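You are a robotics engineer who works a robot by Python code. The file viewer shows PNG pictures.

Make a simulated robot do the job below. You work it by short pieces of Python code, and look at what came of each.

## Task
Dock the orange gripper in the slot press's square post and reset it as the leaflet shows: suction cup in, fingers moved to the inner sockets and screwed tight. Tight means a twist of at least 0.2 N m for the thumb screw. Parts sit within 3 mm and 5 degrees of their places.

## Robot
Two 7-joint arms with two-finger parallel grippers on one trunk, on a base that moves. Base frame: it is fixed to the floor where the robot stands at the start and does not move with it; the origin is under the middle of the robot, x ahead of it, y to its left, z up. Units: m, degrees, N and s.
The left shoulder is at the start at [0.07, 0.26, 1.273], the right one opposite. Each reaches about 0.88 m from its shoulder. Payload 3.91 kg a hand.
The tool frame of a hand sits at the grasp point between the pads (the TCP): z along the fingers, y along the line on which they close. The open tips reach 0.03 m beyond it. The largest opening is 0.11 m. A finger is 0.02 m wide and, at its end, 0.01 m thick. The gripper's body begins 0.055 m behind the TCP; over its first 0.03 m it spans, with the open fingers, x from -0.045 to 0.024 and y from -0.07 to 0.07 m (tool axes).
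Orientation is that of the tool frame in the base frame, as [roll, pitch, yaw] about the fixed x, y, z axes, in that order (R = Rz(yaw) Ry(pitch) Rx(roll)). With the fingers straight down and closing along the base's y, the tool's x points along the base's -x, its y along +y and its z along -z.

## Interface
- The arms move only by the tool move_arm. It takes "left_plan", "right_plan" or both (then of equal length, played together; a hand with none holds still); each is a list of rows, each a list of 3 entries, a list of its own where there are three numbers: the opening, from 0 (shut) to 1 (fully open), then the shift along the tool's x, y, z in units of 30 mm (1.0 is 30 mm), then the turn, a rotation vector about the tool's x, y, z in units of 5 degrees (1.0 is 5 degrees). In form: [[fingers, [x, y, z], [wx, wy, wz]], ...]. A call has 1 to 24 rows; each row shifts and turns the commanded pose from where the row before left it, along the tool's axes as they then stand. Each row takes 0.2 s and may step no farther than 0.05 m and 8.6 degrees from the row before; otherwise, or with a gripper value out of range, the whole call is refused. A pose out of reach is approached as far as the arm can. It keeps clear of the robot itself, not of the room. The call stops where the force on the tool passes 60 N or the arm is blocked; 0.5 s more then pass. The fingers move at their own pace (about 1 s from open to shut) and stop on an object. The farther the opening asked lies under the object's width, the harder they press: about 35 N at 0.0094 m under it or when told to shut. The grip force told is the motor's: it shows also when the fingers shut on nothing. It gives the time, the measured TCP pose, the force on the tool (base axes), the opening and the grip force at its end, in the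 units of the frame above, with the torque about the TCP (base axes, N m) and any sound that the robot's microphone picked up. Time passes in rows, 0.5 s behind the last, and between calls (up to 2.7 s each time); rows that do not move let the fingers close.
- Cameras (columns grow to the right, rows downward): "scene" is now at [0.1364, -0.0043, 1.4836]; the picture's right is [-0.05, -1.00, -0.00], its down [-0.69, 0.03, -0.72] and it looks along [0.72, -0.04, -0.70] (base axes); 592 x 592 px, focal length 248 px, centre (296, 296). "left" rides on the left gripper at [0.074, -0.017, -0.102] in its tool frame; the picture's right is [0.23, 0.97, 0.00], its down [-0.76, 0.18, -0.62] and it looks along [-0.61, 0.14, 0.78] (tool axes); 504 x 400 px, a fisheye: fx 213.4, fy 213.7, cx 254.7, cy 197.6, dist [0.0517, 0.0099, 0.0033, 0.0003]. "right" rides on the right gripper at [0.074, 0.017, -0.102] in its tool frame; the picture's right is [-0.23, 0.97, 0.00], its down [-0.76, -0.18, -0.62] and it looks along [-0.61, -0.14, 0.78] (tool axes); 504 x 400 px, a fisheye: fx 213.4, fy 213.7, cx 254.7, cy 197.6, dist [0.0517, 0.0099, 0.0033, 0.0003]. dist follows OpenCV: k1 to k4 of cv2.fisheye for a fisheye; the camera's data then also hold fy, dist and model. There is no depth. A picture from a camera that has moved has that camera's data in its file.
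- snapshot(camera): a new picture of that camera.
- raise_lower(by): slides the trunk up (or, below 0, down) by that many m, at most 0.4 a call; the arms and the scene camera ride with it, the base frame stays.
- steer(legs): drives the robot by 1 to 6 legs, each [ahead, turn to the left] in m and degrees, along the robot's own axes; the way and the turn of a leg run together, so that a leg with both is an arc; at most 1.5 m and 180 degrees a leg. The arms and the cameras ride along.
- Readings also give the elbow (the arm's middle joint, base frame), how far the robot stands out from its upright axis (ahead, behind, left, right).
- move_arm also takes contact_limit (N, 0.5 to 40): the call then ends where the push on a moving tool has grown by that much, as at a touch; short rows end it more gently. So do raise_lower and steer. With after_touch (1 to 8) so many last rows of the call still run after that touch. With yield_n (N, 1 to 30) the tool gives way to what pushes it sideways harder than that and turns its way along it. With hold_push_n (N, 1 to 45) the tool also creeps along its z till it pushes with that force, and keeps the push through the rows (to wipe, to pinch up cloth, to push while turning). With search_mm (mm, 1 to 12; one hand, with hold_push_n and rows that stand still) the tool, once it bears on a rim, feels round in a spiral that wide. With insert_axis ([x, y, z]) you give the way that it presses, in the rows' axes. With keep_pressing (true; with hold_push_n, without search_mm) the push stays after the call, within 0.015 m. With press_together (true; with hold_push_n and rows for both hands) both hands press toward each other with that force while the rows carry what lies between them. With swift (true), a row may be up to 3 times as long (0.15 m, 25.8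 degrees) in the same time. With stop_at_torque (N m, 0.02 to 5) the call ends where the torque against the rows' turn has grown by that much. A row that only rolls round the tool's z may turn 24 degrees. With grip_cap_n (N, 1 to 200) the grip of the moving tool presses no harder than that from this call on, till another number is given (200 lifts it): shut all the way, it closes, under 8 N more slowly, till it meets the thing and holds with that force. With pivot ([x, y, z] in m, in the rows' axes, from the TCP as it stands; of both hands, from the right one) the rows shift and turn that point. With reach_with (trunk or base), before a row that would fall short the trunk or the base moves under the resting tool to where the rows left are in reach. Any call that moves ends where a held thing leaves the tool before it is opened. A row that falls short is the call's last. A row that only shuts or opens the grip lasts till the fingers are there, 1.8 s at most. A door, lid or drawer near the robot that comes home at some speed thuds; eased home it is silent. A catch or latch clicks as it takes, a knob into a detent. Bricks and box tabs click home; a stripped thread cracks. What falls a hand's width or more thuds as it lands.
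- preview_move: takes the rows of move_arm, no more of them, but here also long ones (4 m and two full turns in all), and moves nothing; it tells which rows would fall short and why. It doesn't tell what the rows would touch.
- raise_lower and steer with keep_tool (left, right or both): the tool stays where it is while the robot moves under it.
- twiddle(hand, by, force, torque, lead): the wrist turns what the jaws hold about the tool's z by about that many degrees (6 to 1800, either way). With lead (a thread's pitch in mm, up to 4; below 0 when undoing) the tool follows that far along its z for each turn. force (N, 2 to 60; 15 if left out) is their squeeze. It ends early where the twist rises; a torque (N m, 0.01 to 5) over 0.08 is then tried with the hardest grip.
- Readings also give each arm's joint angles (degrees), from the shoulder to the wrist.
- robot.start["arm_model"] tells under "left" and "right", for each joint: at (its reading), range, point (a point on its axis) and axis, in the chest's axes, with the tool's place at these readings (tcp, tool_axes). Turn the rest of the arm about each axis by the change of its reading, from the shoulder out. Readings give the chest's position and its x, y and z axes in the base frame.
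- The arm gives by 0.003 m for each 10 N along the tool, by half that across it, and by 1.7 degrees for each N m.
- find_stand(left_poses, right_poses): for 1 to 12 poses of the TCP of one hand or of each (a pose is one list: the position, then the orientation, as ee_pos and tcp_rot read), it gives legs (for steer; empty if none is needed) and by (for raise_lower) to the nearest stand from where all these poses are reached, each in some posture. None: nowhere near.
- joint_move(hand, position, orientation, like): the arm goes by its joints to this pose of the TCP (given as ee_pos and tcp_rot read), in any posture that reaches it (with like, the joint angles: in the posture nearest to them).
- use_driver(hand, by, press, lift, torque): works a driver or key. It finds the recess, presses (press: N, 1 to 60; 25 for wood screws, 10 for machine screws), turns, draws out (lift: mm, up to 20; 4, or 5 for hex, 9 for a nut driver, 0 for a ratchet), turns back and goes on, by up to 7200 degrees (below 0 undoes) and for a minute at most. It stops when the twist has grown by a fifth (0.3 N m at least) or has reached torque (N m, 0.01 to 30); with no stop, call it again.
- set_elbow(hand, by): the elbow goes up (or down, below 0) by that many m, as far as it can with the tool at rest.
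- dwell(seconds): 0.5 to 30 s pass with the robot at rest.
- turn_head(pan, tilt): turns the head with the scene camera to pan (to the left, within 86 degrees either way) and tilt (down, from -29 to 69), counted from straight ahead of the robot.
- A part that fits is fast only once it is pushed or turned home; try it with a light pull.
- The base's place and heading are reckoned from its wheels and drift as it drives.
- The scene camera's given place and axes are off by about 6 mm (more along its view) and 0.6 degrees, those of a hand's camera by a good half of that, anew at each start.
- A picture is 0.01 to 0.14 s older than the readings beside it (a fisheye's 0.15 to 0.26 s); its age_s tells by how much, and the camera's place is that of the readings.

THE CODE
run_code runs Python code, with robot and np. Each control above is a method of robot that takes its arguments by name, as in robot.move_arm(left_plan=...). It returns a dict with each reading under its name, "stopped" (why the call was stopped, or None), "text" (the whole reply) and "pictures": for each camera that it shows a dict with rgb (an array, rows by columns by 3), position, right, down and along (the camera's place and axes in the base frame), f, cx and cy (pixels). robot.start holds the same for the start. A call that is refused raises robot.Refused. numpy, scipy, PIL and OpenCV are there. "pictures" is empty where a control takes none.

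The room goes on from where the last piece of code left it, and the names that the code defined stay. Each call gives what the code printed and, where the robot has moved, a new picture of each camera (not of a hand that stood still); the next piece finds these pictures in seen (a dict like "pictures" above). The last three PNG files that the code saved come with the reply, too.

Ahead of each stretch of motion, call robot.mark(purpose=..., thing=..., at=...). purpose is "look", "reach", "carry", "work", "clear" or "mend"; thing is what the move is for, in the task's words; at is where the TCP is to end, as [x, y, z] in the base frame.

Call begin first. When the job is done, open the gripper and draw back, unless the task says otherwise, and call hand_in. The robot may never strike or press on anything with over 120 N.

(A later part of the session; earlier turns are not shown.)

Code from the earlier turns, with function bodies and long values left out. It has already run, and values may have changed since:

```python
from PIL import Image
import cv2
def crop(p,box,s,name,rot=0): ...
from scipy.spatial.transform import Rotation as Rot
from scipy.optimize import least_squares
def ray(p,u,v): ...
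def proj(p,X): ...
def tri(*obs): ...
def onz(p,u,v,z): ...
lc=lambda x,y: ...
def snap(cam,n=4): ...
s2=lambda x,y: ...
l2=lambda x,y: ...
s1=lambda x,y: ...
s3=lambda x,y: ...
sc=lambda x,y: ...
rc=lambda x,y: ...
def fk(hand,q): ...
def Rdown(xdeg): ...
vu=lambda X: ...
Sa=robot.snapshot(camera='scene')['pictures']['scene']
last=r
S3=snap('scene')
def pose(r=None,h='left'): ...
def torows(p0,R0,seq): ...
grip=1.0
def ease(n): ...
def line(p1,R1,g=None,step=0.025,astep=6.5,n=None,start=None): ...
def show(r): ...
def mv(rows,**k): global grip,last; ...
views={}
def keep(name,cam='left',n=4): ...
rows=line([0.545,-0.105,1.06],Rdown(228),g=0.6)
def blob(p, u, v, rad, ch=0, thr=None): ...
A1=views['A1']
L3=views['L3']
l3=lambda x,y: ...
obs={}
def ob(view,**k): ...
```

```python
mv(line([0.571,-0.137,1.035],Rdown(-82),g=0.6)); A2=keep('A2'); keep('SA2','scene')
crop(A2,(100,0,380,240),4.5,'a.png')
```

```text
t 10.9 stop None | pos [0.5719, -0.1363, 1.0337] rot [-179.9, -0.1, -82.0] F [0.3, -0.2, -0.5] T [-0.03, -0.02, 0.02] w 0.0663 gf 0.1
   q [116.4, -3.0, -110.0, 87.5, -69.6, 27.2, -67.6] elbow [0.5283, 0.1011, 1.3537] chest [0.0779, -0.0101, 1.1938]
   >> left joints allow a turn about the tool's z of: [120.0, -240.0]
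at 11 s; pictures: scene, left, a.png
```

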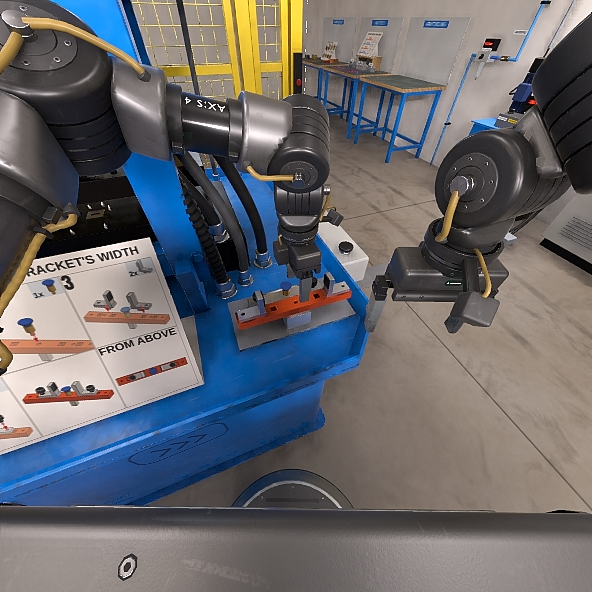

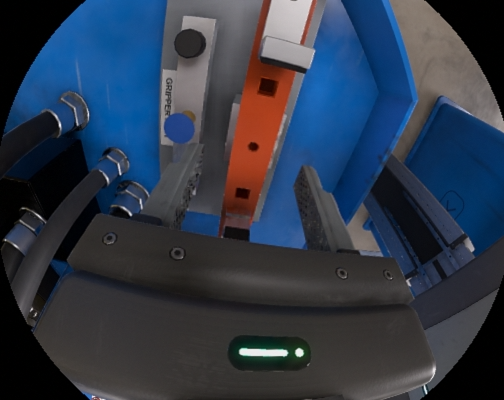

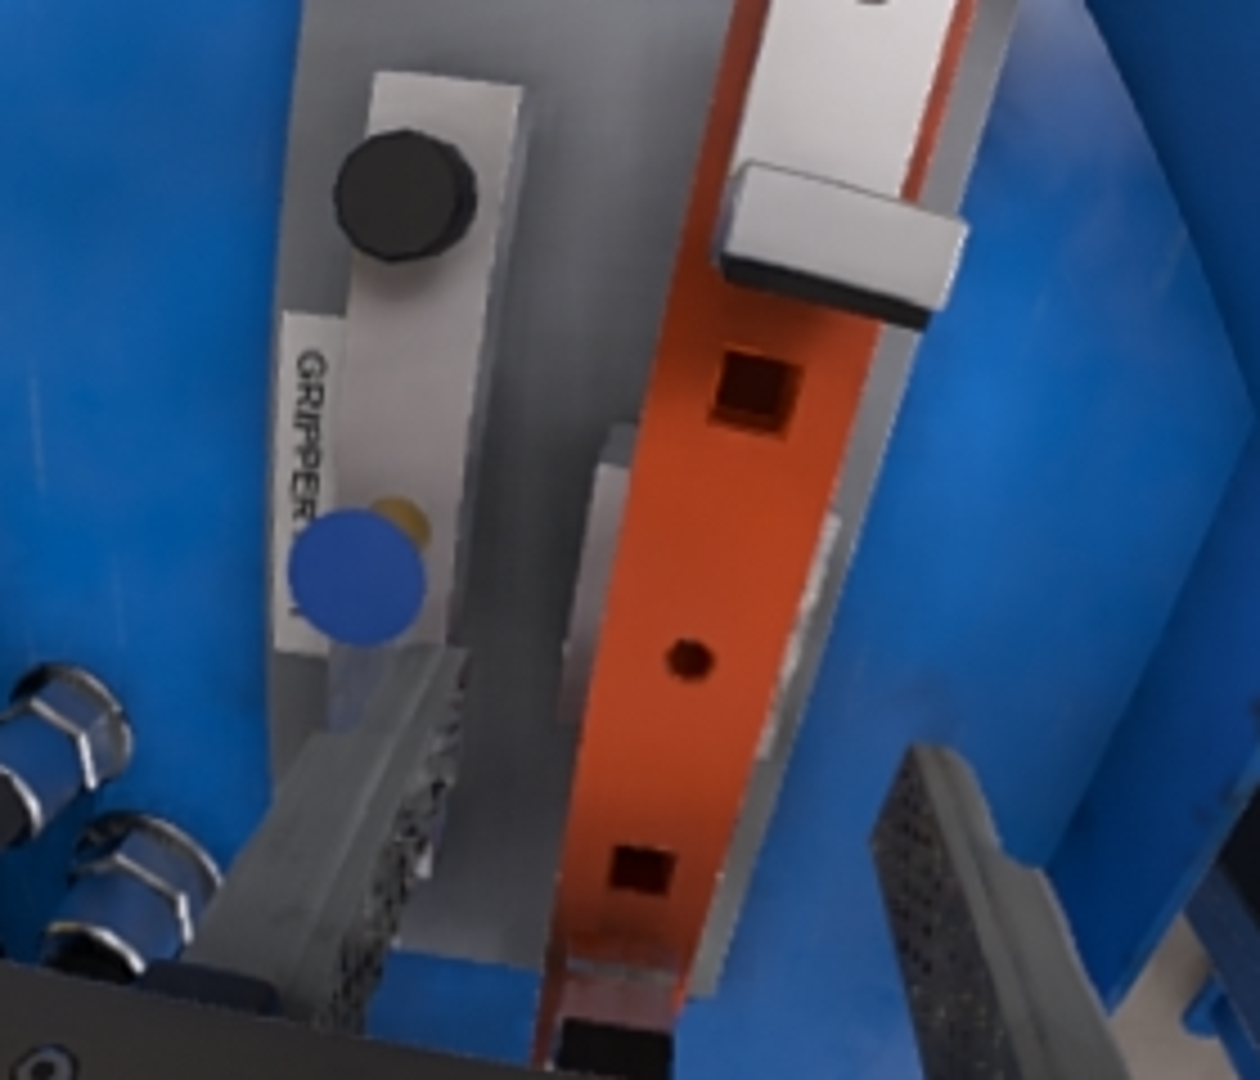

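```python
crop(views['SA1'],(220,265,370,360),8,'a.png')
crop(A2,(170,130,340,220),7,'b.png')
crop(L3,(140,130,360,220),6,'c.png')
for n in ('L3','A1','A2'):
    p=views[n]; t,R=p['tcp']; print(R.T@(p['position']-t),R.T@p['right'],R.T@p['along'])
```

```text
[ 0.0729 -0.018  -0.1026] [0.2279 0.9737 0.0005] [-0.607   0.1417  0.7819]
[ 0.0737 -0.0187 -0.1014] [0.2259 0.9742 0.0015] [-0.6062  0.1395  0.783 ]
[ 0.074  -0.0184 -0.1028] [0.2276 0.9738 0.0003] [-0.6084  0.1419  0.7809]
at 11 s; pictures: a.png, b.png, c.png
```

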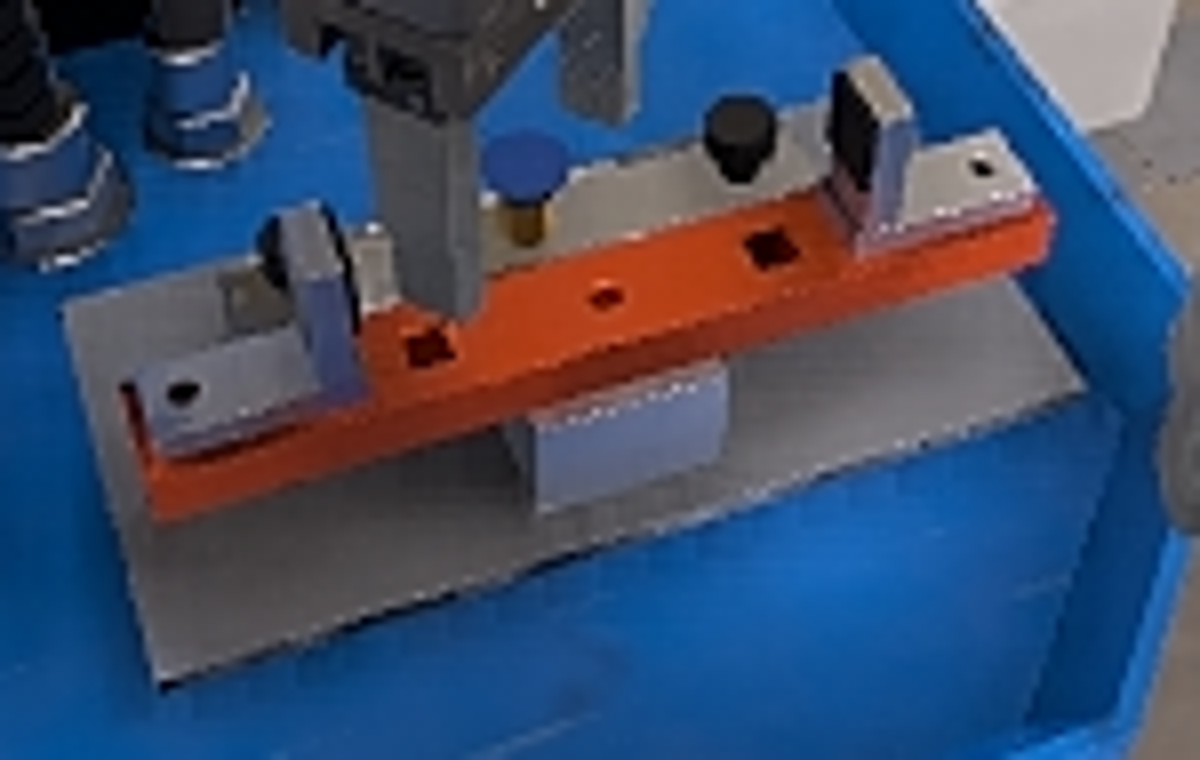

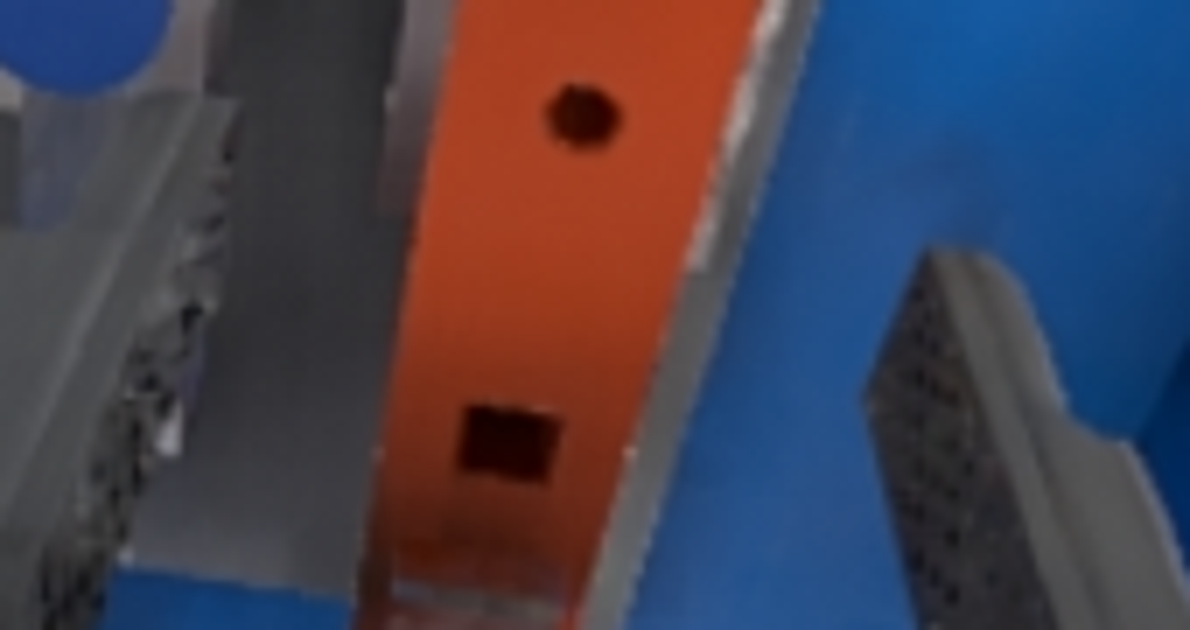

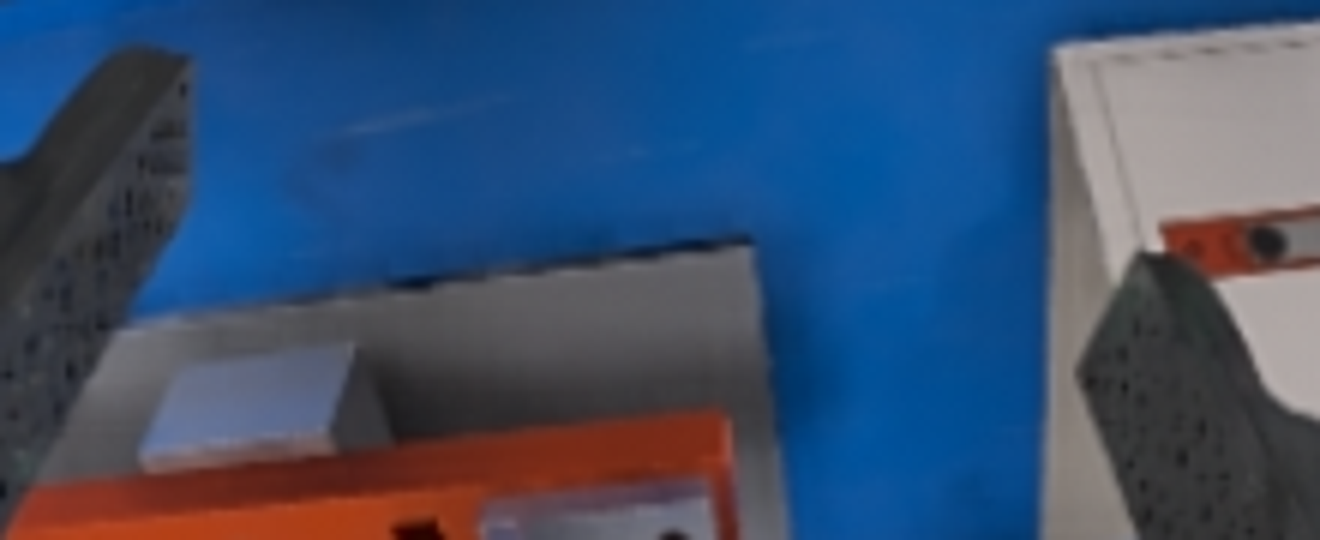

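```python
obs={}
def obc(view,x0,y0,s,**k):
    for n,(x,y) in k.items(): obs[(view,n)]=np.array([x0+x/s-.5,y0+y/s-.5])
obc('A1',80,0,5,hR=(213,108),fRon=(222,14),fRof=(129,132),tRon=(264,199),tRin=(310,250),tRif=(202,388),tRof=(155,340),rkRn=(256,390),rkRf=(186,470),rkLn=(800,942),labR=(323,653),matRf=(52,393),matLf=(773,1080),sR=(238,531),sL=(693,963),cup=(464,762),bkRn=(698,374),bkLn=(883,603),iR=(498,383.5),iL=(854,787.5),c=(687,593),hL=(1037,1021))
obc('A2',100,0,4.5,tRof=(747,163),tRon=(968,223),tRin=(946,310),tRif=(724,251),rkRf=(374,71),rkRn=(521,86),labR=(283,312),sR=(397,195),cup=(357,577),bkRn=(838,516),bkLn=(768,757),iR=(755.5,390.5),iL=(642.5,869),c=(690,660),rkLn=(430,877),matLn=(715,995))
obc('L3',285,250,-8,c=(835,218),iL=(600,241),hL=(261,233),bkLn=(725,385),bkRn=(974,350),matLn=(157,633),matLf=(97,153),bLn=(190,340),bLf=(172,217),bkLnb=(692,502),bLnb=(200,415))
obc('SA1',220,265,8,c=(605,295),iL=(430,347),iR=(771,247),hL=(184,391),hR=(981,166),cup=(525,163),sR=(740,120),matLn=(159,680),matLf=(62,305),bkLn=(535,428),bkRn=(726,372),bkLnb=(538,513),bLnb=(162,522),bLf=(120,382),fRof=(995,130),fRon=(1037,190),tRof=(876,56),tRon=(914,114))
# finger tips (tool frame): (width, side, xsign, pixel)
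tips=[(0.066,-1,1,(170+243/7-.5,130+98/7-.5)),(0.066,1,1,(170+930/7-.5,130+249/7-.5)),(0.066,1,-1,(170+864/7-.5,130+398/7-.5)),
      (0.11,-1,1,(140+193/6-.5,130+57/6-.5)),(0.11,-1,-1,(140+190/6-.5,130+203/6-.5)),(0.11,1,1,(140+1140/6-.5,130+250/6-.5)),(0.11,1,-1,(140+1076/6-.5,130+376/6-.5))]
CT=dict(position=np.array([0.0737,-0.018,-0.1019]),right=np.array([0.2276,0.9738,0.0]),along=np.array([-0.607,0.1419,0.7819]))
CT['down']=np.cross(CT['along'],CT['right'])
for k in('f','fy','cx','cy','dist','model'): CT[k]=A1[k]
def adj(p,d):
    Rc=np.array([p['right'],p['down'],p['along']]).T
    q=dict(p); q['position']=np.array(p['position'])+Rc@d[:3]; Rn=Rc@Rot.from_rotvec(d[3:]).as_matrix()
    q['right'],q['down'],q['along']=Rn.T; return q
cal={'left':np.zeros(6),'scene':np.zeros(6),'right':np.zeros(6)}; pts={}; dv={}
def cam(n): 
    p=views[n]; return adj(p,cal[p['cam']]+dv.get(n,np.zeros(6)))
def BA(extra=None,verbose=True):
    vs=sorted({v for v,n in obs}); names=sorted({n for v,n in obs if sum(1 for a,b in obs if b==n)>1})
    X0=[pts[n] if n in pts else tri(*[(cam(v),*uv) for (v,m),uv in obs.items() if m==n])[0] for n in names]
    cs=['left','scene','right']
    x0=np.concatenate([cal[c] for c in cs]+[dv.get(v,np.zeros(6)) for v in vs]+X0)
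    byv={v:([names.index(n) for (a,n) in obs if a==v and n in names],np.array([uv for (a,n),uv in obs.items() if a==v and n in names])) for v in vs}
    def un(x): return {c:x[6*i:6*i+6] for i,c in enumerate(cs)},{v:x[18+6*i:24+6*i] for i,v in enumerate(vs)},x[18+6*len(vs):].reshape(-1,3)
    def f(x):
        C,D,X=un(x); res=[]
        for v in vs:
            idx,uv=byv[v]
            if idx: res.append((proj(adj(views[v],C[views[v]['cam']]+D[v]),X[idx])-uv).ravel()/0.35)
        ct=adj(CT,C['left'])
        for w,s,xs,uv in tips: res.append((proj(ct,[0.01*xs,s*w/2,0.03])-uv)/np.array([0.5,1.0]))
        for v in vs: res.append(D[v]/np.array([.0004]*3+[.001]*3))
        for c in cs: res.append(C[c]/(np.array([.003]*3+[.006]*3)*(2 if c=='scene' else 1)))
        if extra: res.append(np.array(extra(dict(zip(names,X)))))
        return np.concatenate(res)
    s=least_squares(f,x0,loss='soft_l1',f_scale=1.5,x_scale=0.001)
    C,D,X=un(s.x); cal.update(C); dv.update(D); pts.update(dict(zip(names,X)))
    cov=np.linalg.pinv(s.jac.T@s.jac); sd=np.sqrt(np.diag(cov))
    print('cost',2*s.cost,len(s.fun)-len(x0))
    for i,c in enumerate(cs): print(c,cal[c]*1000,sd[6*i:6*i+6]*1000)
    for (v,n),uv in obs.items():
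        if n in names:
            e=proj(cam(v),pts[n])-uv
            if np.abs(e).max()>0.8: print('  res',v,n,e)
    if verbose:
        for i,n in enumerate(names):
            if verbose is True or n in verbose: print(n,pts[n],(sd[18+6*len(vs)+3*i:][:3]*1000).round(1))
BA()
ct=adj(CT,cal['left'])
for w,s,xs,uv in tips: print(proj(ct,[0.01*xs,s*w/2,0.03])-uv,proj(CT,[0.01*xs,s*w/2,0.03])-uv)
print({v:(d*1000).round(1) for v,d in dv.items()})
```

```text
cost 85.50769571799432 70
left [ 2.7461 -2.9172  6.7469 -8.1429  3.2674  1.124 ] [0.5217 0.655  0.4982 4.0321 2.9218 3.3637]
scene [  6.0021   4.8549   3.1654   2.2939  -0.711  -13.5998] [3.4062 3.6937 2.2176 6.5706 5.8608 4.7944]
right [0. 0. 0. 0. 0. 0.] [3. 3. 3. 6. 6. 6.]
  res A1 rkRn [-0.1398 -0.8241]
  res A1 rkRf [0.1311 0.8723]
  res A1 cup [0.3634 1.215 ]
  res A2 matLn [-0.8508  0.4195]
bLf [0.5639 0.006  0.9639] [6.7 0.9 6.9]
bLnb [0.5308 0.0006 0.9425] [ 8.1  0.8 10.2]
bkLn [ 0.5406 -0.1058  0.9399] [0.5 0.6 1.3]
bkLnb [ 0.5314 -0.1034  0.9118] [3.7 1.5 5.5]
bkRn [ 0.5495 -0.1639  0.9397] [0.6 0.6 1.4]
c [ 0.5691 -0.1314  0.9597] [0.5 0.5 1.2]
cup [ 0.6373 -0.1222  0.9495] [0.8 0.8 1.8]
fRof [ 0.6032 -0.2613  0.9657] [1.9 1.8 3.5]
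fRon [ 0.5777 -0.2654  0.9641] [1.3 1.6 2.9]
hL [ 0.5515 -0.0115  0.9706] [0.7 0.7 1.2]
hR [ 0.5863 -0.2513  0.9696] [1.5 1.5 3. ]
iL [ 0.5613 -0.0797  0.9599] [0.5 0.6 1.2]
iR [ 0.577  -0.1832  0.9584] [0.5 0.6 1.3]
labR [ 0.68   -0.1595  0.9016] [1.5 0.8 3.1]
matLf [0.6548 0.03   0.8995] [1.2 1.1 2.1]
matLn [0.5081 0.0096 0.8984] [0.9 0.9 1.9]
rkLn [ 0.6081 -0.0279  0.9224] [0.7 1.5 2.4]
rkRf [ 0.6673 -0.2159  0.9186] [1.4 1.  3.1]
rkRn [ 0.6386 -0.2201  0.9181] [1.  0.9 2.7]
sR [ 0.649  -0.1943  0.9432] [1.  0.7 2.1]
tRif [ 0.5928 -0.2044  1.0141] [0.6 0.6 1. ]
tRin [ 0.5676 -0.2083  1.0151] [0.5 0.5 0.9]
tRof [ 0.5941 -0.2143  1.0141] [0.6 0.6 1.1]
tRon [ 0.5693 -0.2182  1.0136] [0.6 0.6 0.9]
[0.186  0.3062] [7.3295 0.0618]
[-0.7336 -1.2091] [ 1.5703 -2.0232]
[-0.7903  0.5654] [ 1.8636 -1.11  ]
[ 0.0521 -0.7542] [ 8.5044 -0.9371]
[0.021  0.9222] [ 7.8604 -0.2377]
[ 0.3906 -0.4681] [ 1.339  -1.5006]
[0.1728 0.2505] [ 1.6281 -1.5321]
{'A1': array([ 0.1,  0.7,  0. , -0.4,  0.6, -0.7]), 'A2': array([ 0.2, -0.3, -0.2, -0. , -0.5,  1.3]), 'L3': array([ 0. , -0.1,  0.2,  0.2,  0.3, -0.3]), 'SA1': array([ 0. ,  0. ,  0. ,  0. , -0. , -0.1])}
at 11 s; pictures: none, as the robot has not moved
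```

```python
robot.mark(purpose="reach",thing="orange gripper",at=[0.569,-0.131,0.976])
mv(line([0.569,-0.1312,0.976],Rdown(-81.6),g=0.52,step=0.015)); A3=keep('A3'); keep('SA3','scene')
t,R=A3['tcp']; print(R.T@(A3['position']-t))
def over(n,box,s,name,ps=None,lab=True):
    p=cam(n); im=Image.fromarray(p['rgb']).crop(box); im=np.array(im.resize((int(im.width*s),int(im.height*s)),Image.BICUBIC))
    for k,X in (ps if ps is not None else pts).items():
        u,v=proj(p,X); x,y=int(round((u+.5-box[0])*s)),int(round((v+.5-box[1])*s))
        if 0<=x<im.shape[1] and 0<=y<im.shape[0]:
            cv2.circle(im,(x,y),2,(0,255,0),-1)
            if lab: cv2.putText(im,f'{k} {x},{y}',(x+6,y-6),0,0.45,(0,255,0),1)
    Image.fromarray(im).save(name)
over('A3',(110,0,390,245),4.5,'a.png')
over('SA3',(220,255,370,360),8,'b.png',{})
```

```text
t 12.1 stop None | pos [0.5675, -0.1325, 0.9766] rot [-179.9, 0.0, -82.1] F [0.2, 0.6, -0.4] T [0.0, -0.02, -0.01] w 0.0575 gf 0.1
   q [110.4, -2.7, -112.1, 89.9, -66.9, 20.4, -65.7] elbow [0.5412, 0.1008, 1.3127] chest [0.0782, -0.0099, 1.1939]
   >> left joints allow a turn about the tool's z of: [120.0, -240.0]
[ 0.0725 -0.0195 -0.1025]
at 12 s; pictures: scene, left, a.png, b.png
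```

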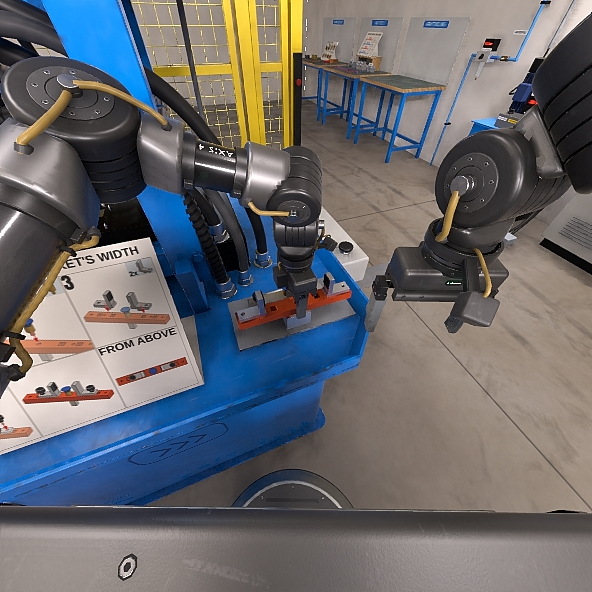

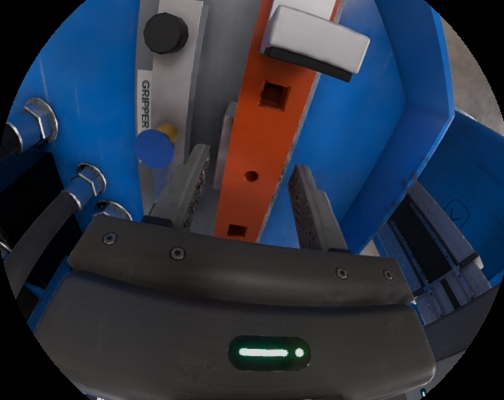

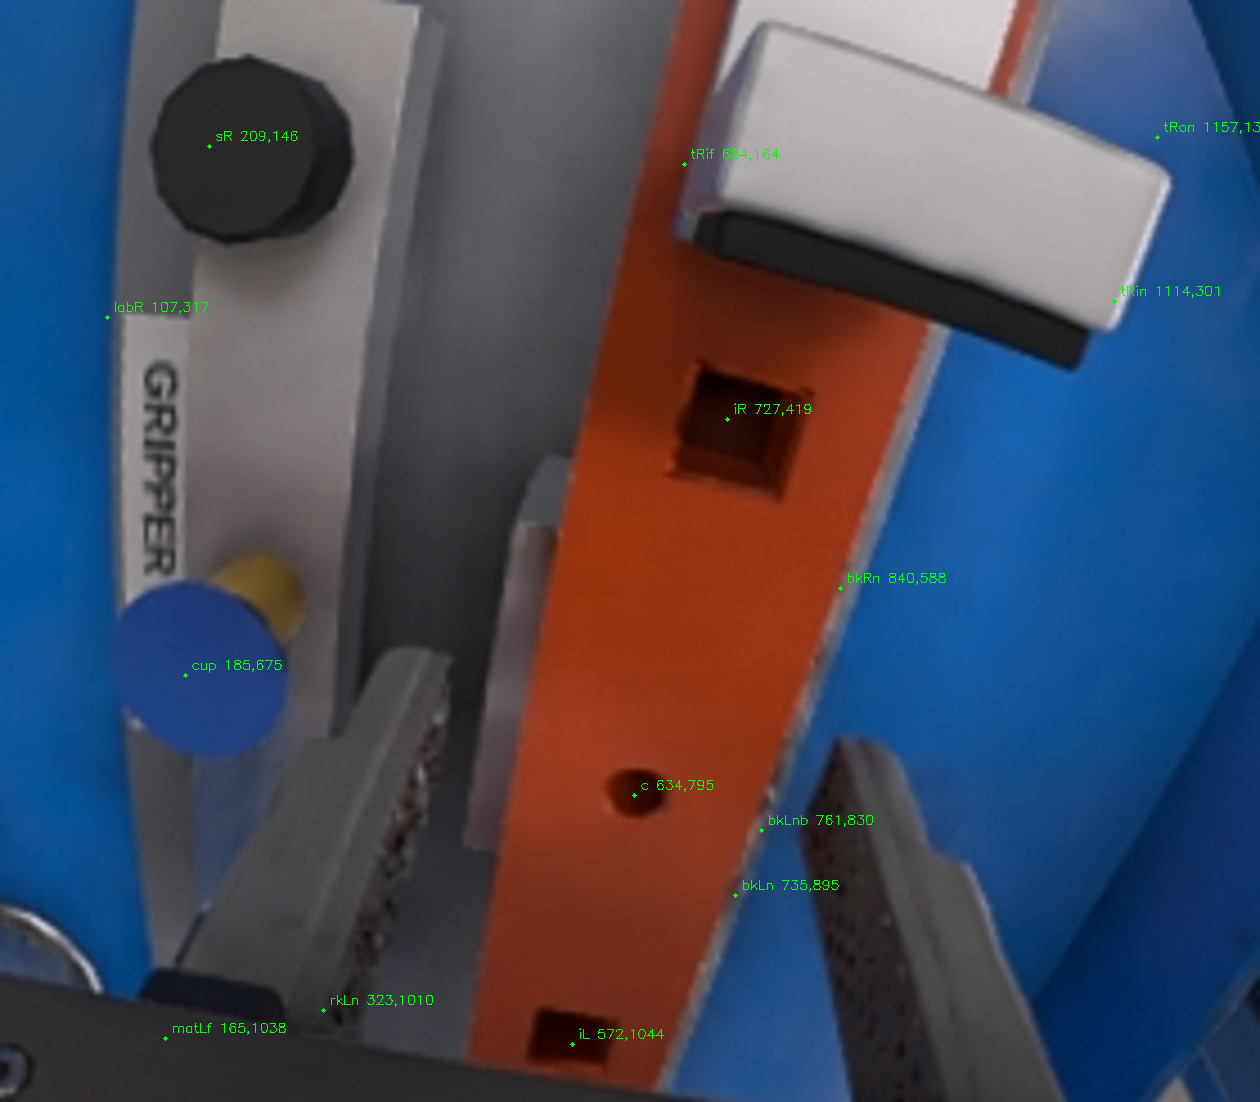

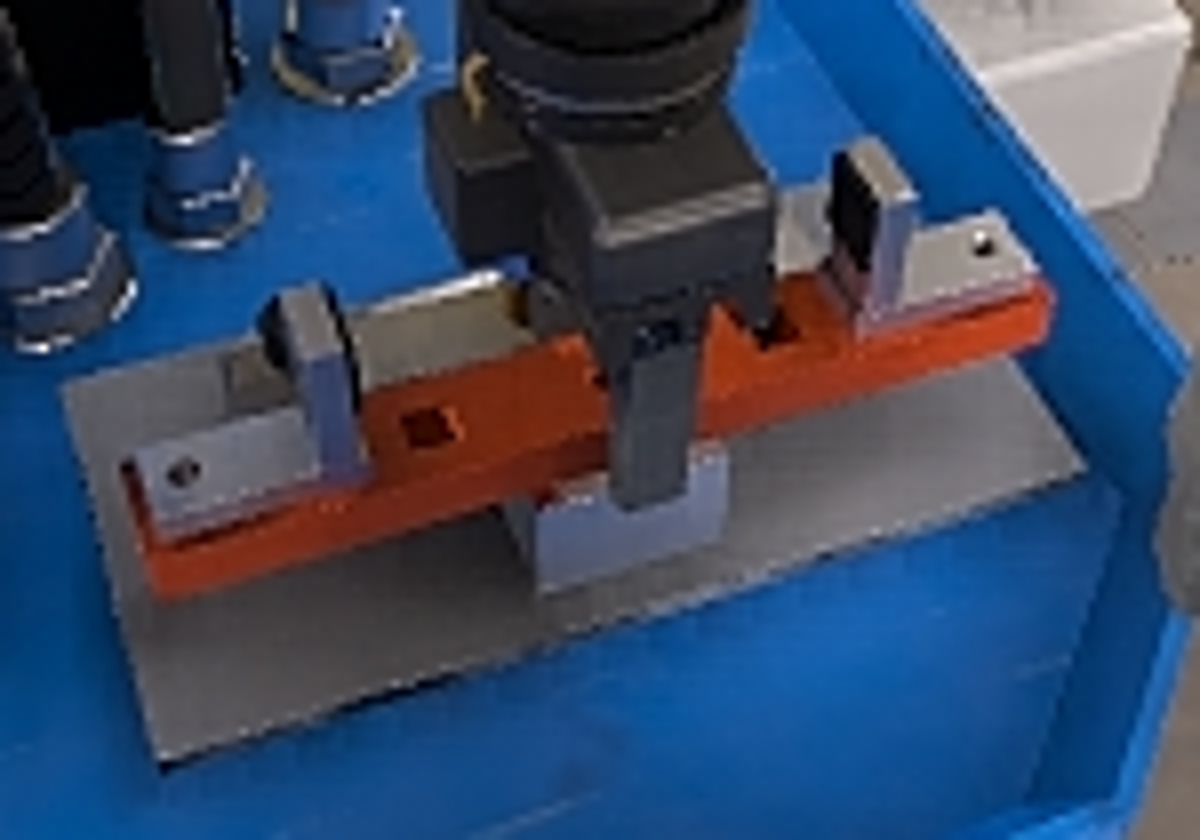

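```python
obc('A3',110,0,4.5,tRof=(765,20),tRon=(1172,177),tRin=(1113,334),tRif=(718,206),rkRn=(420,5),labR=(124,315),sR=(237,150),cup=(200,668),iR=(741,433),iL=(573,1037),c=(637,792),bkRf=(518,520),bkLf=(466,848))
obc('A2',100,0,4.5,bkRf=(598,462),bkLf=(559,722))
tips+= [(0.0572,-1,1,(110+456/4.5-.5,655/4.5-.5)),(0.0572,1,1,(110+836/4.5-.5,737/4.5-.5)),(0.0572,1,-1,(110+796/4.5-.5,832/4.5-.5))]
BA()
ct=adj(CT,cal['left'])
for w,s,xs,uv in tips: print(proj(ct,[0.01*xs,s*w/2,0.03])-uv,proj(CT,[0.01*xs,s*w/2,0.03])-uv)
print({v:(d*1000).round(1) for v,d in dv.items()})
def camtcp(p):
    Rc=np.array([p['right'],p['down'],p['along']]).T; Rt=np.array([CT['right'],CT['down'],CT['along']]).T
    R=Rot.from_matrix(Rc@Rt.T).as_matrix(); return p['position']-R@CT['position'],R
for n in('L3','A1','A2','A3'):
    t,R=camtcp(views[n]); print(n,t,Rot.from_matrix(R).as_euler('xyz',degrees=True),views[n]['tcp'][0])
print([robot.snapshot(camera='left')['pictures']['left']['position'] for _ in range(3)], last['pictures']['left']['position'])
```

```text
cost 175.31450542286362 100
left [ 2.9764 -2.4629  6.6034 -4.8878  2.2648  1.2479] [0.4773 0.5274 0.4422 3.1819 2.8307 3.1389]
scene [  4.0326   3.385    1.6238  -0.954    3.4592 -15.1289] [3.2845 3.5209 1.9622 6.1863 5.6495 4.4214]
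right [-0. -0. -0.  0. -0.  0.] [3. 3. 3. 6. 6. 6.]
  res A1 rkRn [-0.1437 -1.6314]
  res A1 sR [ 0.3372 -0.894 ]
  res A2 tRif [0.6816 0.8652]
bLf [0.5634 0.006  0.9635] [6.7 0.9 6.9]
bLnb [0.5297 0.0005 0.9428] [ 8.2  0.8 10.4]
bkLf [ 0.5885 -0.0982  0.9393] [0.6 2.2 3.3]
bkLn [ 0.5401 -0.106   0.9395] [0.5 0.5 1. ]
bkLnb [ 0.5316 -0.1039  0.9103] [3.7 1.5 5.4]
bkRf [ 0.5973 -0.1573  0.9397] [0.5 1.8 5.6]
bkRn [ 0.5487 -0.1642  0.9398] [0.6 0.5 1.1]
c [ 0.5688 -0.1317  0.9588] [0.5 0.5 0.9]
cup [ 0.6371 -0.123   0.9482] [0.6 0.8 1.3]
fRof [ 0.6024 -0.2618  0.9661] [1.9 1.8 3.5]
fRon [ 0.5769 -0.2659  0.9645] [1.3 1.5 2.8]
hL [ 0.5513 -0.0116  0.9699] [0.7 0.7 1.1]
hR [ 0.5855 -0.2517  0.97  ] [1.4 1.4 2.9]
iL [ 0.5614 -0.0797  0.9589] [0.4 0.6 0.9]
iR [ 0.576  -0.1836  0.9595] [0.5 0.5 1. ]
labR [ 0.6793 -0.1607  0.901 ] [1.3 0.8 2.6]
matLf [0.6548 0.0298 0.898 ] [1.2 1.  1.8]
matLn [0.5081 0.0096 0.8971] [0.8 0.8 1.5]
rkLn [ 0.6084 -0.0275  0.9201] [0.7 1.5 2.2]
rkRf [ 0.6657 -0.2171  0.9193] [1.3 0.8 2.6]
rkRn [ 0.6367 -0.2213  0.9189] [0.9 0.7 2.4]
sR [ 0.6477 -0.1954  0.943 ] [0.9 0.6 1.9]
tRif [ 0.5913 -0.2043  1.0157] [0.6 0.5 1. ]
tRin [ 0.5668 -0.2081  1.0155] [0.6 0.5 0.8]
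tRof [ 0.5928 -0.2146  1.0154] [0.6 0.5 1. ]
tRon [ 0.5681 -0.2181  1.015 ] [0.6 0.5 0.8]
[0.1337 0.3906] [7.3295 0.0618]
[-0.9215 -1.1641] [ 1.5703 -2.0232]
[-0.9262  0.6351] [ 1.8636 -1.11  ]
[ 0.0837 -0.6562] [ 8.5044 -0.9371]
[0.046  1.0039] [ 7.8604 -0.2377]
[ 0.2053 -0.4291] [ 1.339  -1.5006]
[0.0412 0.3223] [ 1.6281 -1.5321]
[0.1667 0.0387] [ 7.0791 -0.3089]
[ 0.1611 -0.7607] [ 2.9526 -1.5755]
[-0.0432  1.4676] [ 3.0072 -0.2522]
{'A1': array([ 0.4,  0.4,  0.1, -0.1,  0.3,  0.4]), 'A2': array([ 0.7, -0.2,  0.2,  0.5, -2. , 10.6]), 'L3': array([ 0. , -0.1,  0.2,  0.2,  0.3, -0.3]), 'SA1': array([ 0. ,  0. ,  0. , -0. ,  0. , -0.1]), 'A3': array([-0.6, -0.1, -2.4, -0.6,  1.3, -4.9])}
L3 [ 0.3956 -0.0089  1.1061] [-179.9713    0.0038  166.4198] [ 0.3948 -0.0086  1.1054]
A1 [ 0.5454 -0.1062  1.0601] [-179.9951    0.0227 -131.7972] [ 0.5448 -0.1055  1.0608]
A2 [ 0.5723 -0.1364  1.0348] [-179.9068    0.0006  -82.0031] [ 0.5719 -0.1363  1.0337]
A3 [ 0.5687 -0.1313  0.9771] [-179.9897   -0.0763  -82.102 ] [ 0.5675 -0.1325  0.9766]
Traceback (most recent call last):
  File "code17", line 14, in <module>
    print([robot.snapshot(camera='left')['pictures']['left']['position'] for _ in range(3)], last['pictures']['left']['position'])
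                                                                                             ~~~~~~~~~~~~~~~~^^^^^^^^
KeyError: 'left'
at 12 s; pictures: none, as the robot has not moved
```

```python
def adjv(p,c,d):
    q=adj(p,c[:6]); q['f']=p['f']*(1+c[6])
    if 'fy' in p: q['fy']=p['fy']*(1+c[6])
    o=p['tcp'][0] if p.get('cam','scene')!='scene' else q['position']
    Rd=Rot.from_rotvec(d[3:]).as_matrix()
    q['position']=o+Rd@(q['position']-o)+d[:3]
    for k in('right','down','along'): q[k]=Rd@q[k]
    return q
cal={k:np.append(v[:6],0) for k,v in cal.items()}; dv={}; tipp=np.zeros(3)
def cam(n): 
    p=views[n]; return adjv(p,cal[p['cam']],dv.get(n,np.zeros(6)))
def toolcam(): return adjv(CT,cal['left'],np.zeros(6))
def truetcp(n):
    t,R=camtcp(views[n]); d=dv.get(n,np.zeros(6)); return t+d[:3],Rot.from_rotvec(d[3:]).as_matrix()@R
def BA(extra=None,verbose=True,fsd=0.005):
    global tipp
    names=sorted({n for v,n in obs if sum(1 for a,b in obs if b==n)>1}); vs=sorted({v for v,n in obs if n in names})
    X0=[pts[n] if n in pts else tri(*[(cam(v),*uv) for (v,m),uv in obs.items() if m==n])[0] for n in names]
    cs=['left','scene','right']; K=24
    x0=np.concatenate([cal[c] for c in cs]+[tipp]+[dv.get(v,np.zeros(6)) for v in vs]+X0)
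    byv={v:([names.index(n) for (a,n) in obs if a==v and n in names],np.array([uv for (a,n),uv in obs.items() if a==v and n in names])) for v in vs}
    def un(x): return {c:x[7*i:7*i+7] for i,c in enumerate(cs)},x[21:24],{v:x[K+6*i:K+6+6*i] for i,v in enumerate(vs)},x[K+6*len(vs):].reshape(-1,3)
    TW=np.array([[w,s,xs] for w,s,xs,uv in tips]); TU=np.array([uv for w,s,xs,uv in tips])
    def rob(r): return np.sign(r)*np.sqrt(2*4*(np.sqrt(1+r*r/4)-1)+1e-18)
    def f(x):
        C,tp,D,X=un(x); res=[]
        for v in vs:
            idx,uv=byv[v]
            res.append(rob((proj(adjv(views[v],C[views[v]['cam']],D[v]),X[idx])-uv).ravel()/0.35))
        ct=adjv(CT,C['left'],np.zeros(6))
        T=np.c_[(0.01+tp[0])*TW[:,2],TW[:,1]*(TW[:,0]/2+tp[1]),0.03+tp[2]+0*TW[:,0]]
        res.append(((proj(ct,T)-TU)/np.array([0.5,1.0])).ravel()); res.append(tp/np.array([.001,.001,.002]))
        for v in vs: res.append(D[v]/(np.array([.0008]*3+[.002,.002,.005]) if views[v]['cam']!='scene' else np.array([.0003]*3+[.001]*3)))
        for c in cs: res.append(C[c]/(np.array([.003,.003,.005]+[.006]*3+[fsd])*(2 if c=='scene' else 1)))
        if extra: res.append(np.array(extra(dict(zip(names,X)))))
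        return np.concatenate(res)
    s=least_squares(f,x0,x_scale=0.001,diff_step=None)
    C,tipp,D,X=un(s.x); cal.update(C); dv.update(D); pts.update(dict(zip(names,X)))
    cov=np.linalg.pinv(s.jac.T@s.jac); sd=np.sqrt(np.diag(cov))
    print('cost',2*s.cost,len(s.fun)-len(x0),'tip',tipp*1000)
    for i,c in enumerate(cs[:2]): print(c,(cal[c]*1000).round(1),(sd[7*i:7*i+7]*1000).round(1))
    for (v,n),uv in obs.items():
        if n in names:
            e=proj(cam(v),pts[n])-uv
            if np.abs(e).max()>0.9: print('  res',v,n,e.round(1))
    if verbose:
        for i,n in enumerate(names):
            if verbose is True or n in verbose: print(n,pts[n],(sd[K+6*len(vs)+3*i:][:3]*1000).round(1))
BA()
print({v:(d*1000).round(1) for v,d in dv.items()})
t,R=truetcp('A3'); print(t,Rot.from_matrix(R).as_euler('xyz',degrees=True))
for n in('c','iL','iR','hL','hR','bkLn','bkRf'): print(n,R.T@(pts[n]-t))
```

```text
cost 111.60011486733346 100 tip [-0.288   0.6193 -0.989 ]
left [ 3.  -1.4  3.6 -4.4  2.4  0.3  3.3] [0.5 1.2 1.8 3.4 3.2 3.2 3.9]
scene [  4.2   2.9  -1.6   0.2   3.3 -15.7  -0.8] [3.1 3.4 5.4 5.9 5.4 4.4 8.6]
  res A1 rkRn [-0.2 -1.3]
  res A1 bkRn [-0.1  0.9]
bLf [0.5643 0.0066 0.9638] [6.8 1.  7.3]
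bLnb [0.5291 0.0009 0.9446] [ 8.2  1.  10.6]
bkLf [ 0.5886 -0.0987  0.9417] [0.6 2.2 3.7]
bkLn [ 0.5403 -0.1058  0.9405] [0.5 0.7 2.1]
bkLnb [ 0.5321 -0.104   0.9109] [3.8 1.6 5.8]
bkRf [ 0.5976 -0.1575  0.9412] [0.6 1.9 6.2]
bkRn [ 0.549  -0.1643  0.9409] [0.6 0.7 2.2]
c [ 0.569  -0.1316  0.9602] [0.5 0.7 2.1]
cup [ 0.6374 -0.123   0.9499] [0.8 0.9 2.3]
fRof [ 0.6027 -0.2625  0.9678] [1.9 1.9 3.8]
fRon [ 0.577  -0.2666  0.9663] [1.4 1.7 3.3]
hL [ 0.5513 -0.0111  0.9715] [0.8 0.8 2.1]
hR [ 0.5856 -0.2523  0.9718] [1.5 1.6 3.4]
iL [ 0.5613 -0.0795  0.9604] [0.5 0.7 2.1]
iR [ 0.5762 -0.1839  0.9609] [0.6 0.7 2.1]
labR [ 0.6798 -0.1607  0.9026] [1.4 1.  3.3]
matLf [0.6556 0.0307 0.8986] [1.5 1.3 2.7]
matLn [0.5083 0.0102 0.8978] [0.8 0.9 2.4]
rkLn [ 0.6091 -0.0265  0.9207] [0.8 1.6 2.9]
rkRf [ 0.6661 -0.2174  0.921 ] [1.4 1.1 3.3]
rkRn [ 0.6372 -0.2215  0.9208] [1. 1. 3.]
sR [ 0.6481 -0.1956  0.9448] [1.  0.9 2.6]
tRif [ 0.5916 -0.2048  1.0174] [0.7 0.8 2.1]
tRin [ 0.5669 -0.2087  1.0172] [0.6 0.8 2. ]
tRof [ 0.5932 -0.2152  1.0171] [0.7 0.9 2.1]
tRon [ 0.5683 -0.2188  1.0168] [0.6 0.8 2. ]
{'A1': array([-0.1,  1. ,  0.4, -0.4,  0.7, -1.6]), 'A2': array([ -0.5,  -0. ,  -1.1,   0.3,   1.7, -12. ]), 'A3': array([ 0.8, -0.9,  1.3,  1. , -1.5,  7.7]), 'L3': array([-0.2, -0. , -0.5,  0.1,  0.1,  3.1]), 'SA1': array([-0. , -0. , -0. , -0.1,  0. ,  0.1])}
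[ 0.5695 -0.1322  0.9784] [-179.8937   -0.0312  -81.6618]
c [-0.0007  0.0004  0.0181]
iL [-0.0533  0.0004  0.018 ]
iR [0.0521 0.0009 0.0175]
hL [-0.1225  0.0004  0.0068]
hR [0.1212 0.0014 0.0067]
bkLn [-0.0304  0.0251  0.0378]
bkRf [ 0.0291 -0.0241  0.0372]
at 12 s; pictures: none, as the robot has not moved
```

```python
def rel(d=(0,0,0),w=(0,0,0),g=None,n=1):
    # shift in m and turn in degrees along the tool's axes, split into n rows
    g=grip if g is None else g
    return [[float(g),(np.array(d,float)/0.03/n).tolist(),(np.array(w,float)/5/n).tolist()] for _ in range(n)]
r=mv(rel((-0.0005,0.0005,0.004),g=0.42)+rel(g=0.0))
A4=keep('A4')
if 0.025<r['left_width']<0.042 and np.linalg.norm(r['left_wrist_force'])<15:
    robot.mark(purpose="carry",thing="orange gripper",at=[0.43,0.70,1.06])
    r=mv(rel((0,0,-0.04),n=5),contact_limit=25)
    A5=keep('A5'); keep('SA5','scene')
    over('SA5',(220,255,370,360),8,'b.png',{})
```

```text
t 13.0 stop None | pos [0.5684, -0.1317, 0.9732] rot [-179.9, -0.1, -82.1] F [0.3, 0.3, 0.1] T [0.2, 0.08, 0.01] w 0.0358 gf 35.2
   q [110.0, -2.7, -112.2, 89.8, -66.8, 20.0, -65.7] elbow [0.5447, 0.0997, 1.3105] chest [0.0778, -0.0098, 1.1938]
   >> left joints allow a turn about the tool's z of: [120.0, -240.0]
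t 14.5 stop stopped in row 4 (left hand): the held thing left the tool; the commanded pose is now the measured one | pos [0.5682, -0.131, 1.0009] rot [-179.9, 0.0, -82.1] F [0.7, 0.1, -0.2] T [-0.01, -0.01, -0.03] w 0.0 gf 27.4
   q [112.7, -2.2, -110.7, 90.1, -68.3, 22.7, -66.0] elbow [0.5392, 0.1029, 1.3302] chest [0.0778, -0.01, 1.1938]
   >> left joints allow a turn about the tool's z of: [120.0, -240.0]
   >> stopped in row 4 (left hand): the held thing left the tool; the commanded pose is now the measured one
at 14 s; pictures: scene, left, b.png
```

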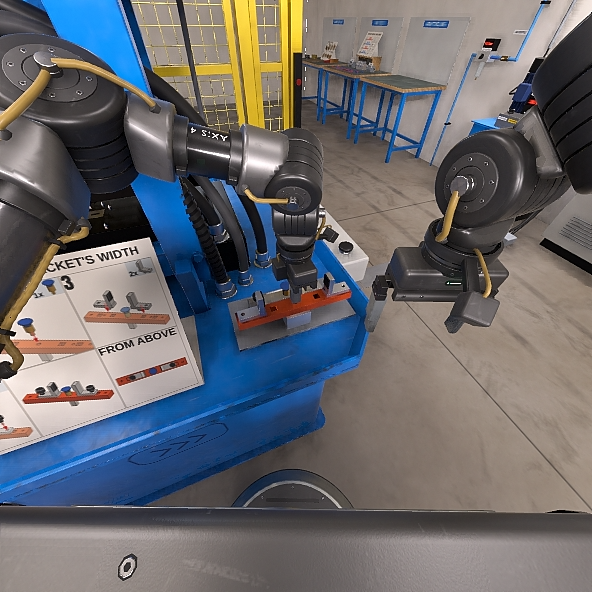

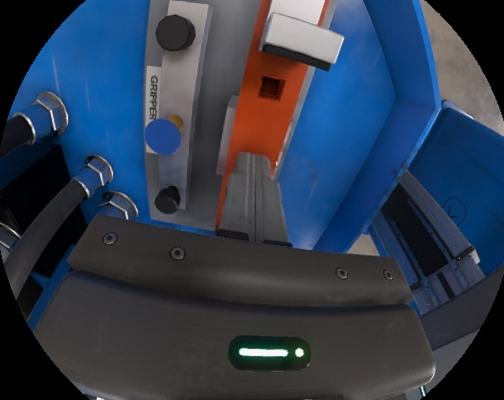

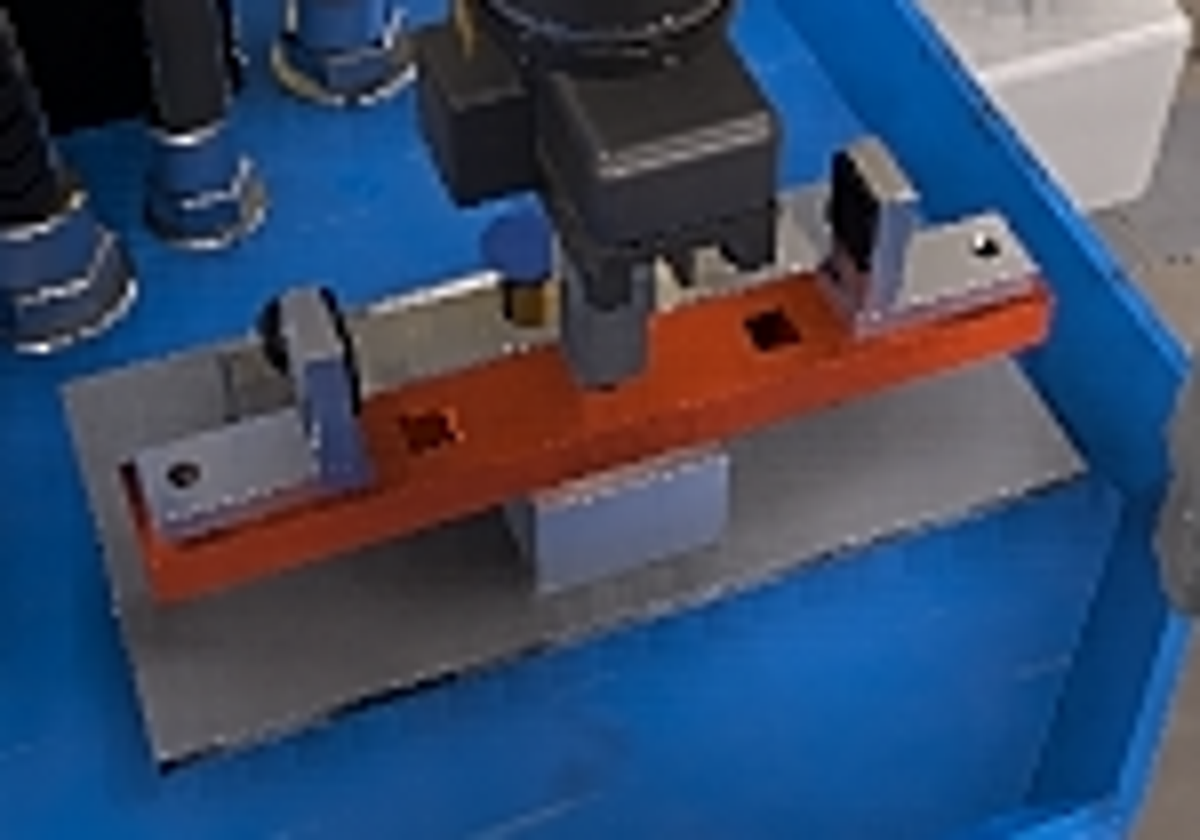

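```python
over('A4',(180,110,330,245),8,'a.png',{})
over('A5',(110,0,390,245),4.5,'b.png')
a=views['SA3']['rgb'].astype(int);b=views['SA5']['rgb'].astype(int)
crop(np.clip(128+2*(a-b),0,255).astype(np.uint8),(220,255,370,360),8,'c.png')
print(last['text'])
```

```text
t: 14.5
left_ee_pos: [0.5682, -0.131, 1.0009]
left_tcp_rot: [-179.9, 0.0, -82.1]
left_wrist_force: [0.7, 0.1, -0.2]
left_ft_torque: [-0.01, -0.01, -0.03]
left_width: 0.0
left_gripper_force: 27.4
left_joint angles: [112.7, -2.2, -110.7, 90.1, -68.3, 22.7, -66.0]
left_elbow: [0.5392, 0.1029, 1.3302]
right_ee_pos: [0.3727, -0.2599, 1.1233]
right_tcp_rot: [179.9, 0.1, 166.3]
right_wrist_force: [-0.7, -0.1, 0.4]
right_ft_torque: [-0.01, 0.04, -0.01]
right_width: 0.11
right_gripper_force: 0.1
right_joint angles: [129.5, 30.0, -92.1, 139.1, -73.7, 35.3, -156.3]
right_elbow: [0.3069, -0.5002, 1.4082]
left joints allow a turn about the tool's z of: [120.0, -240.0]
trunk travel left (down, up): [-0.703, 0.237]
robot x, y, heading: [0.075, -0.0097, -13.5]
stands out: [0.571, 0.284, 0.323, 0.487]
chest position: [0.0778, -0.01, 1.1938]
chest axes: [[0.9719, -0.2352, -0.0001], [0.2352, 0.9719, 0.0002], [0.0, -0.0002, 1.0]]
head pan, tilt: [0.0, 48.0]
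stopped in row 4 (left hand): the held thing left the tool; the commanded pose is now the measured one
at 14 s; pictures: a.png, b.png, c.png
```

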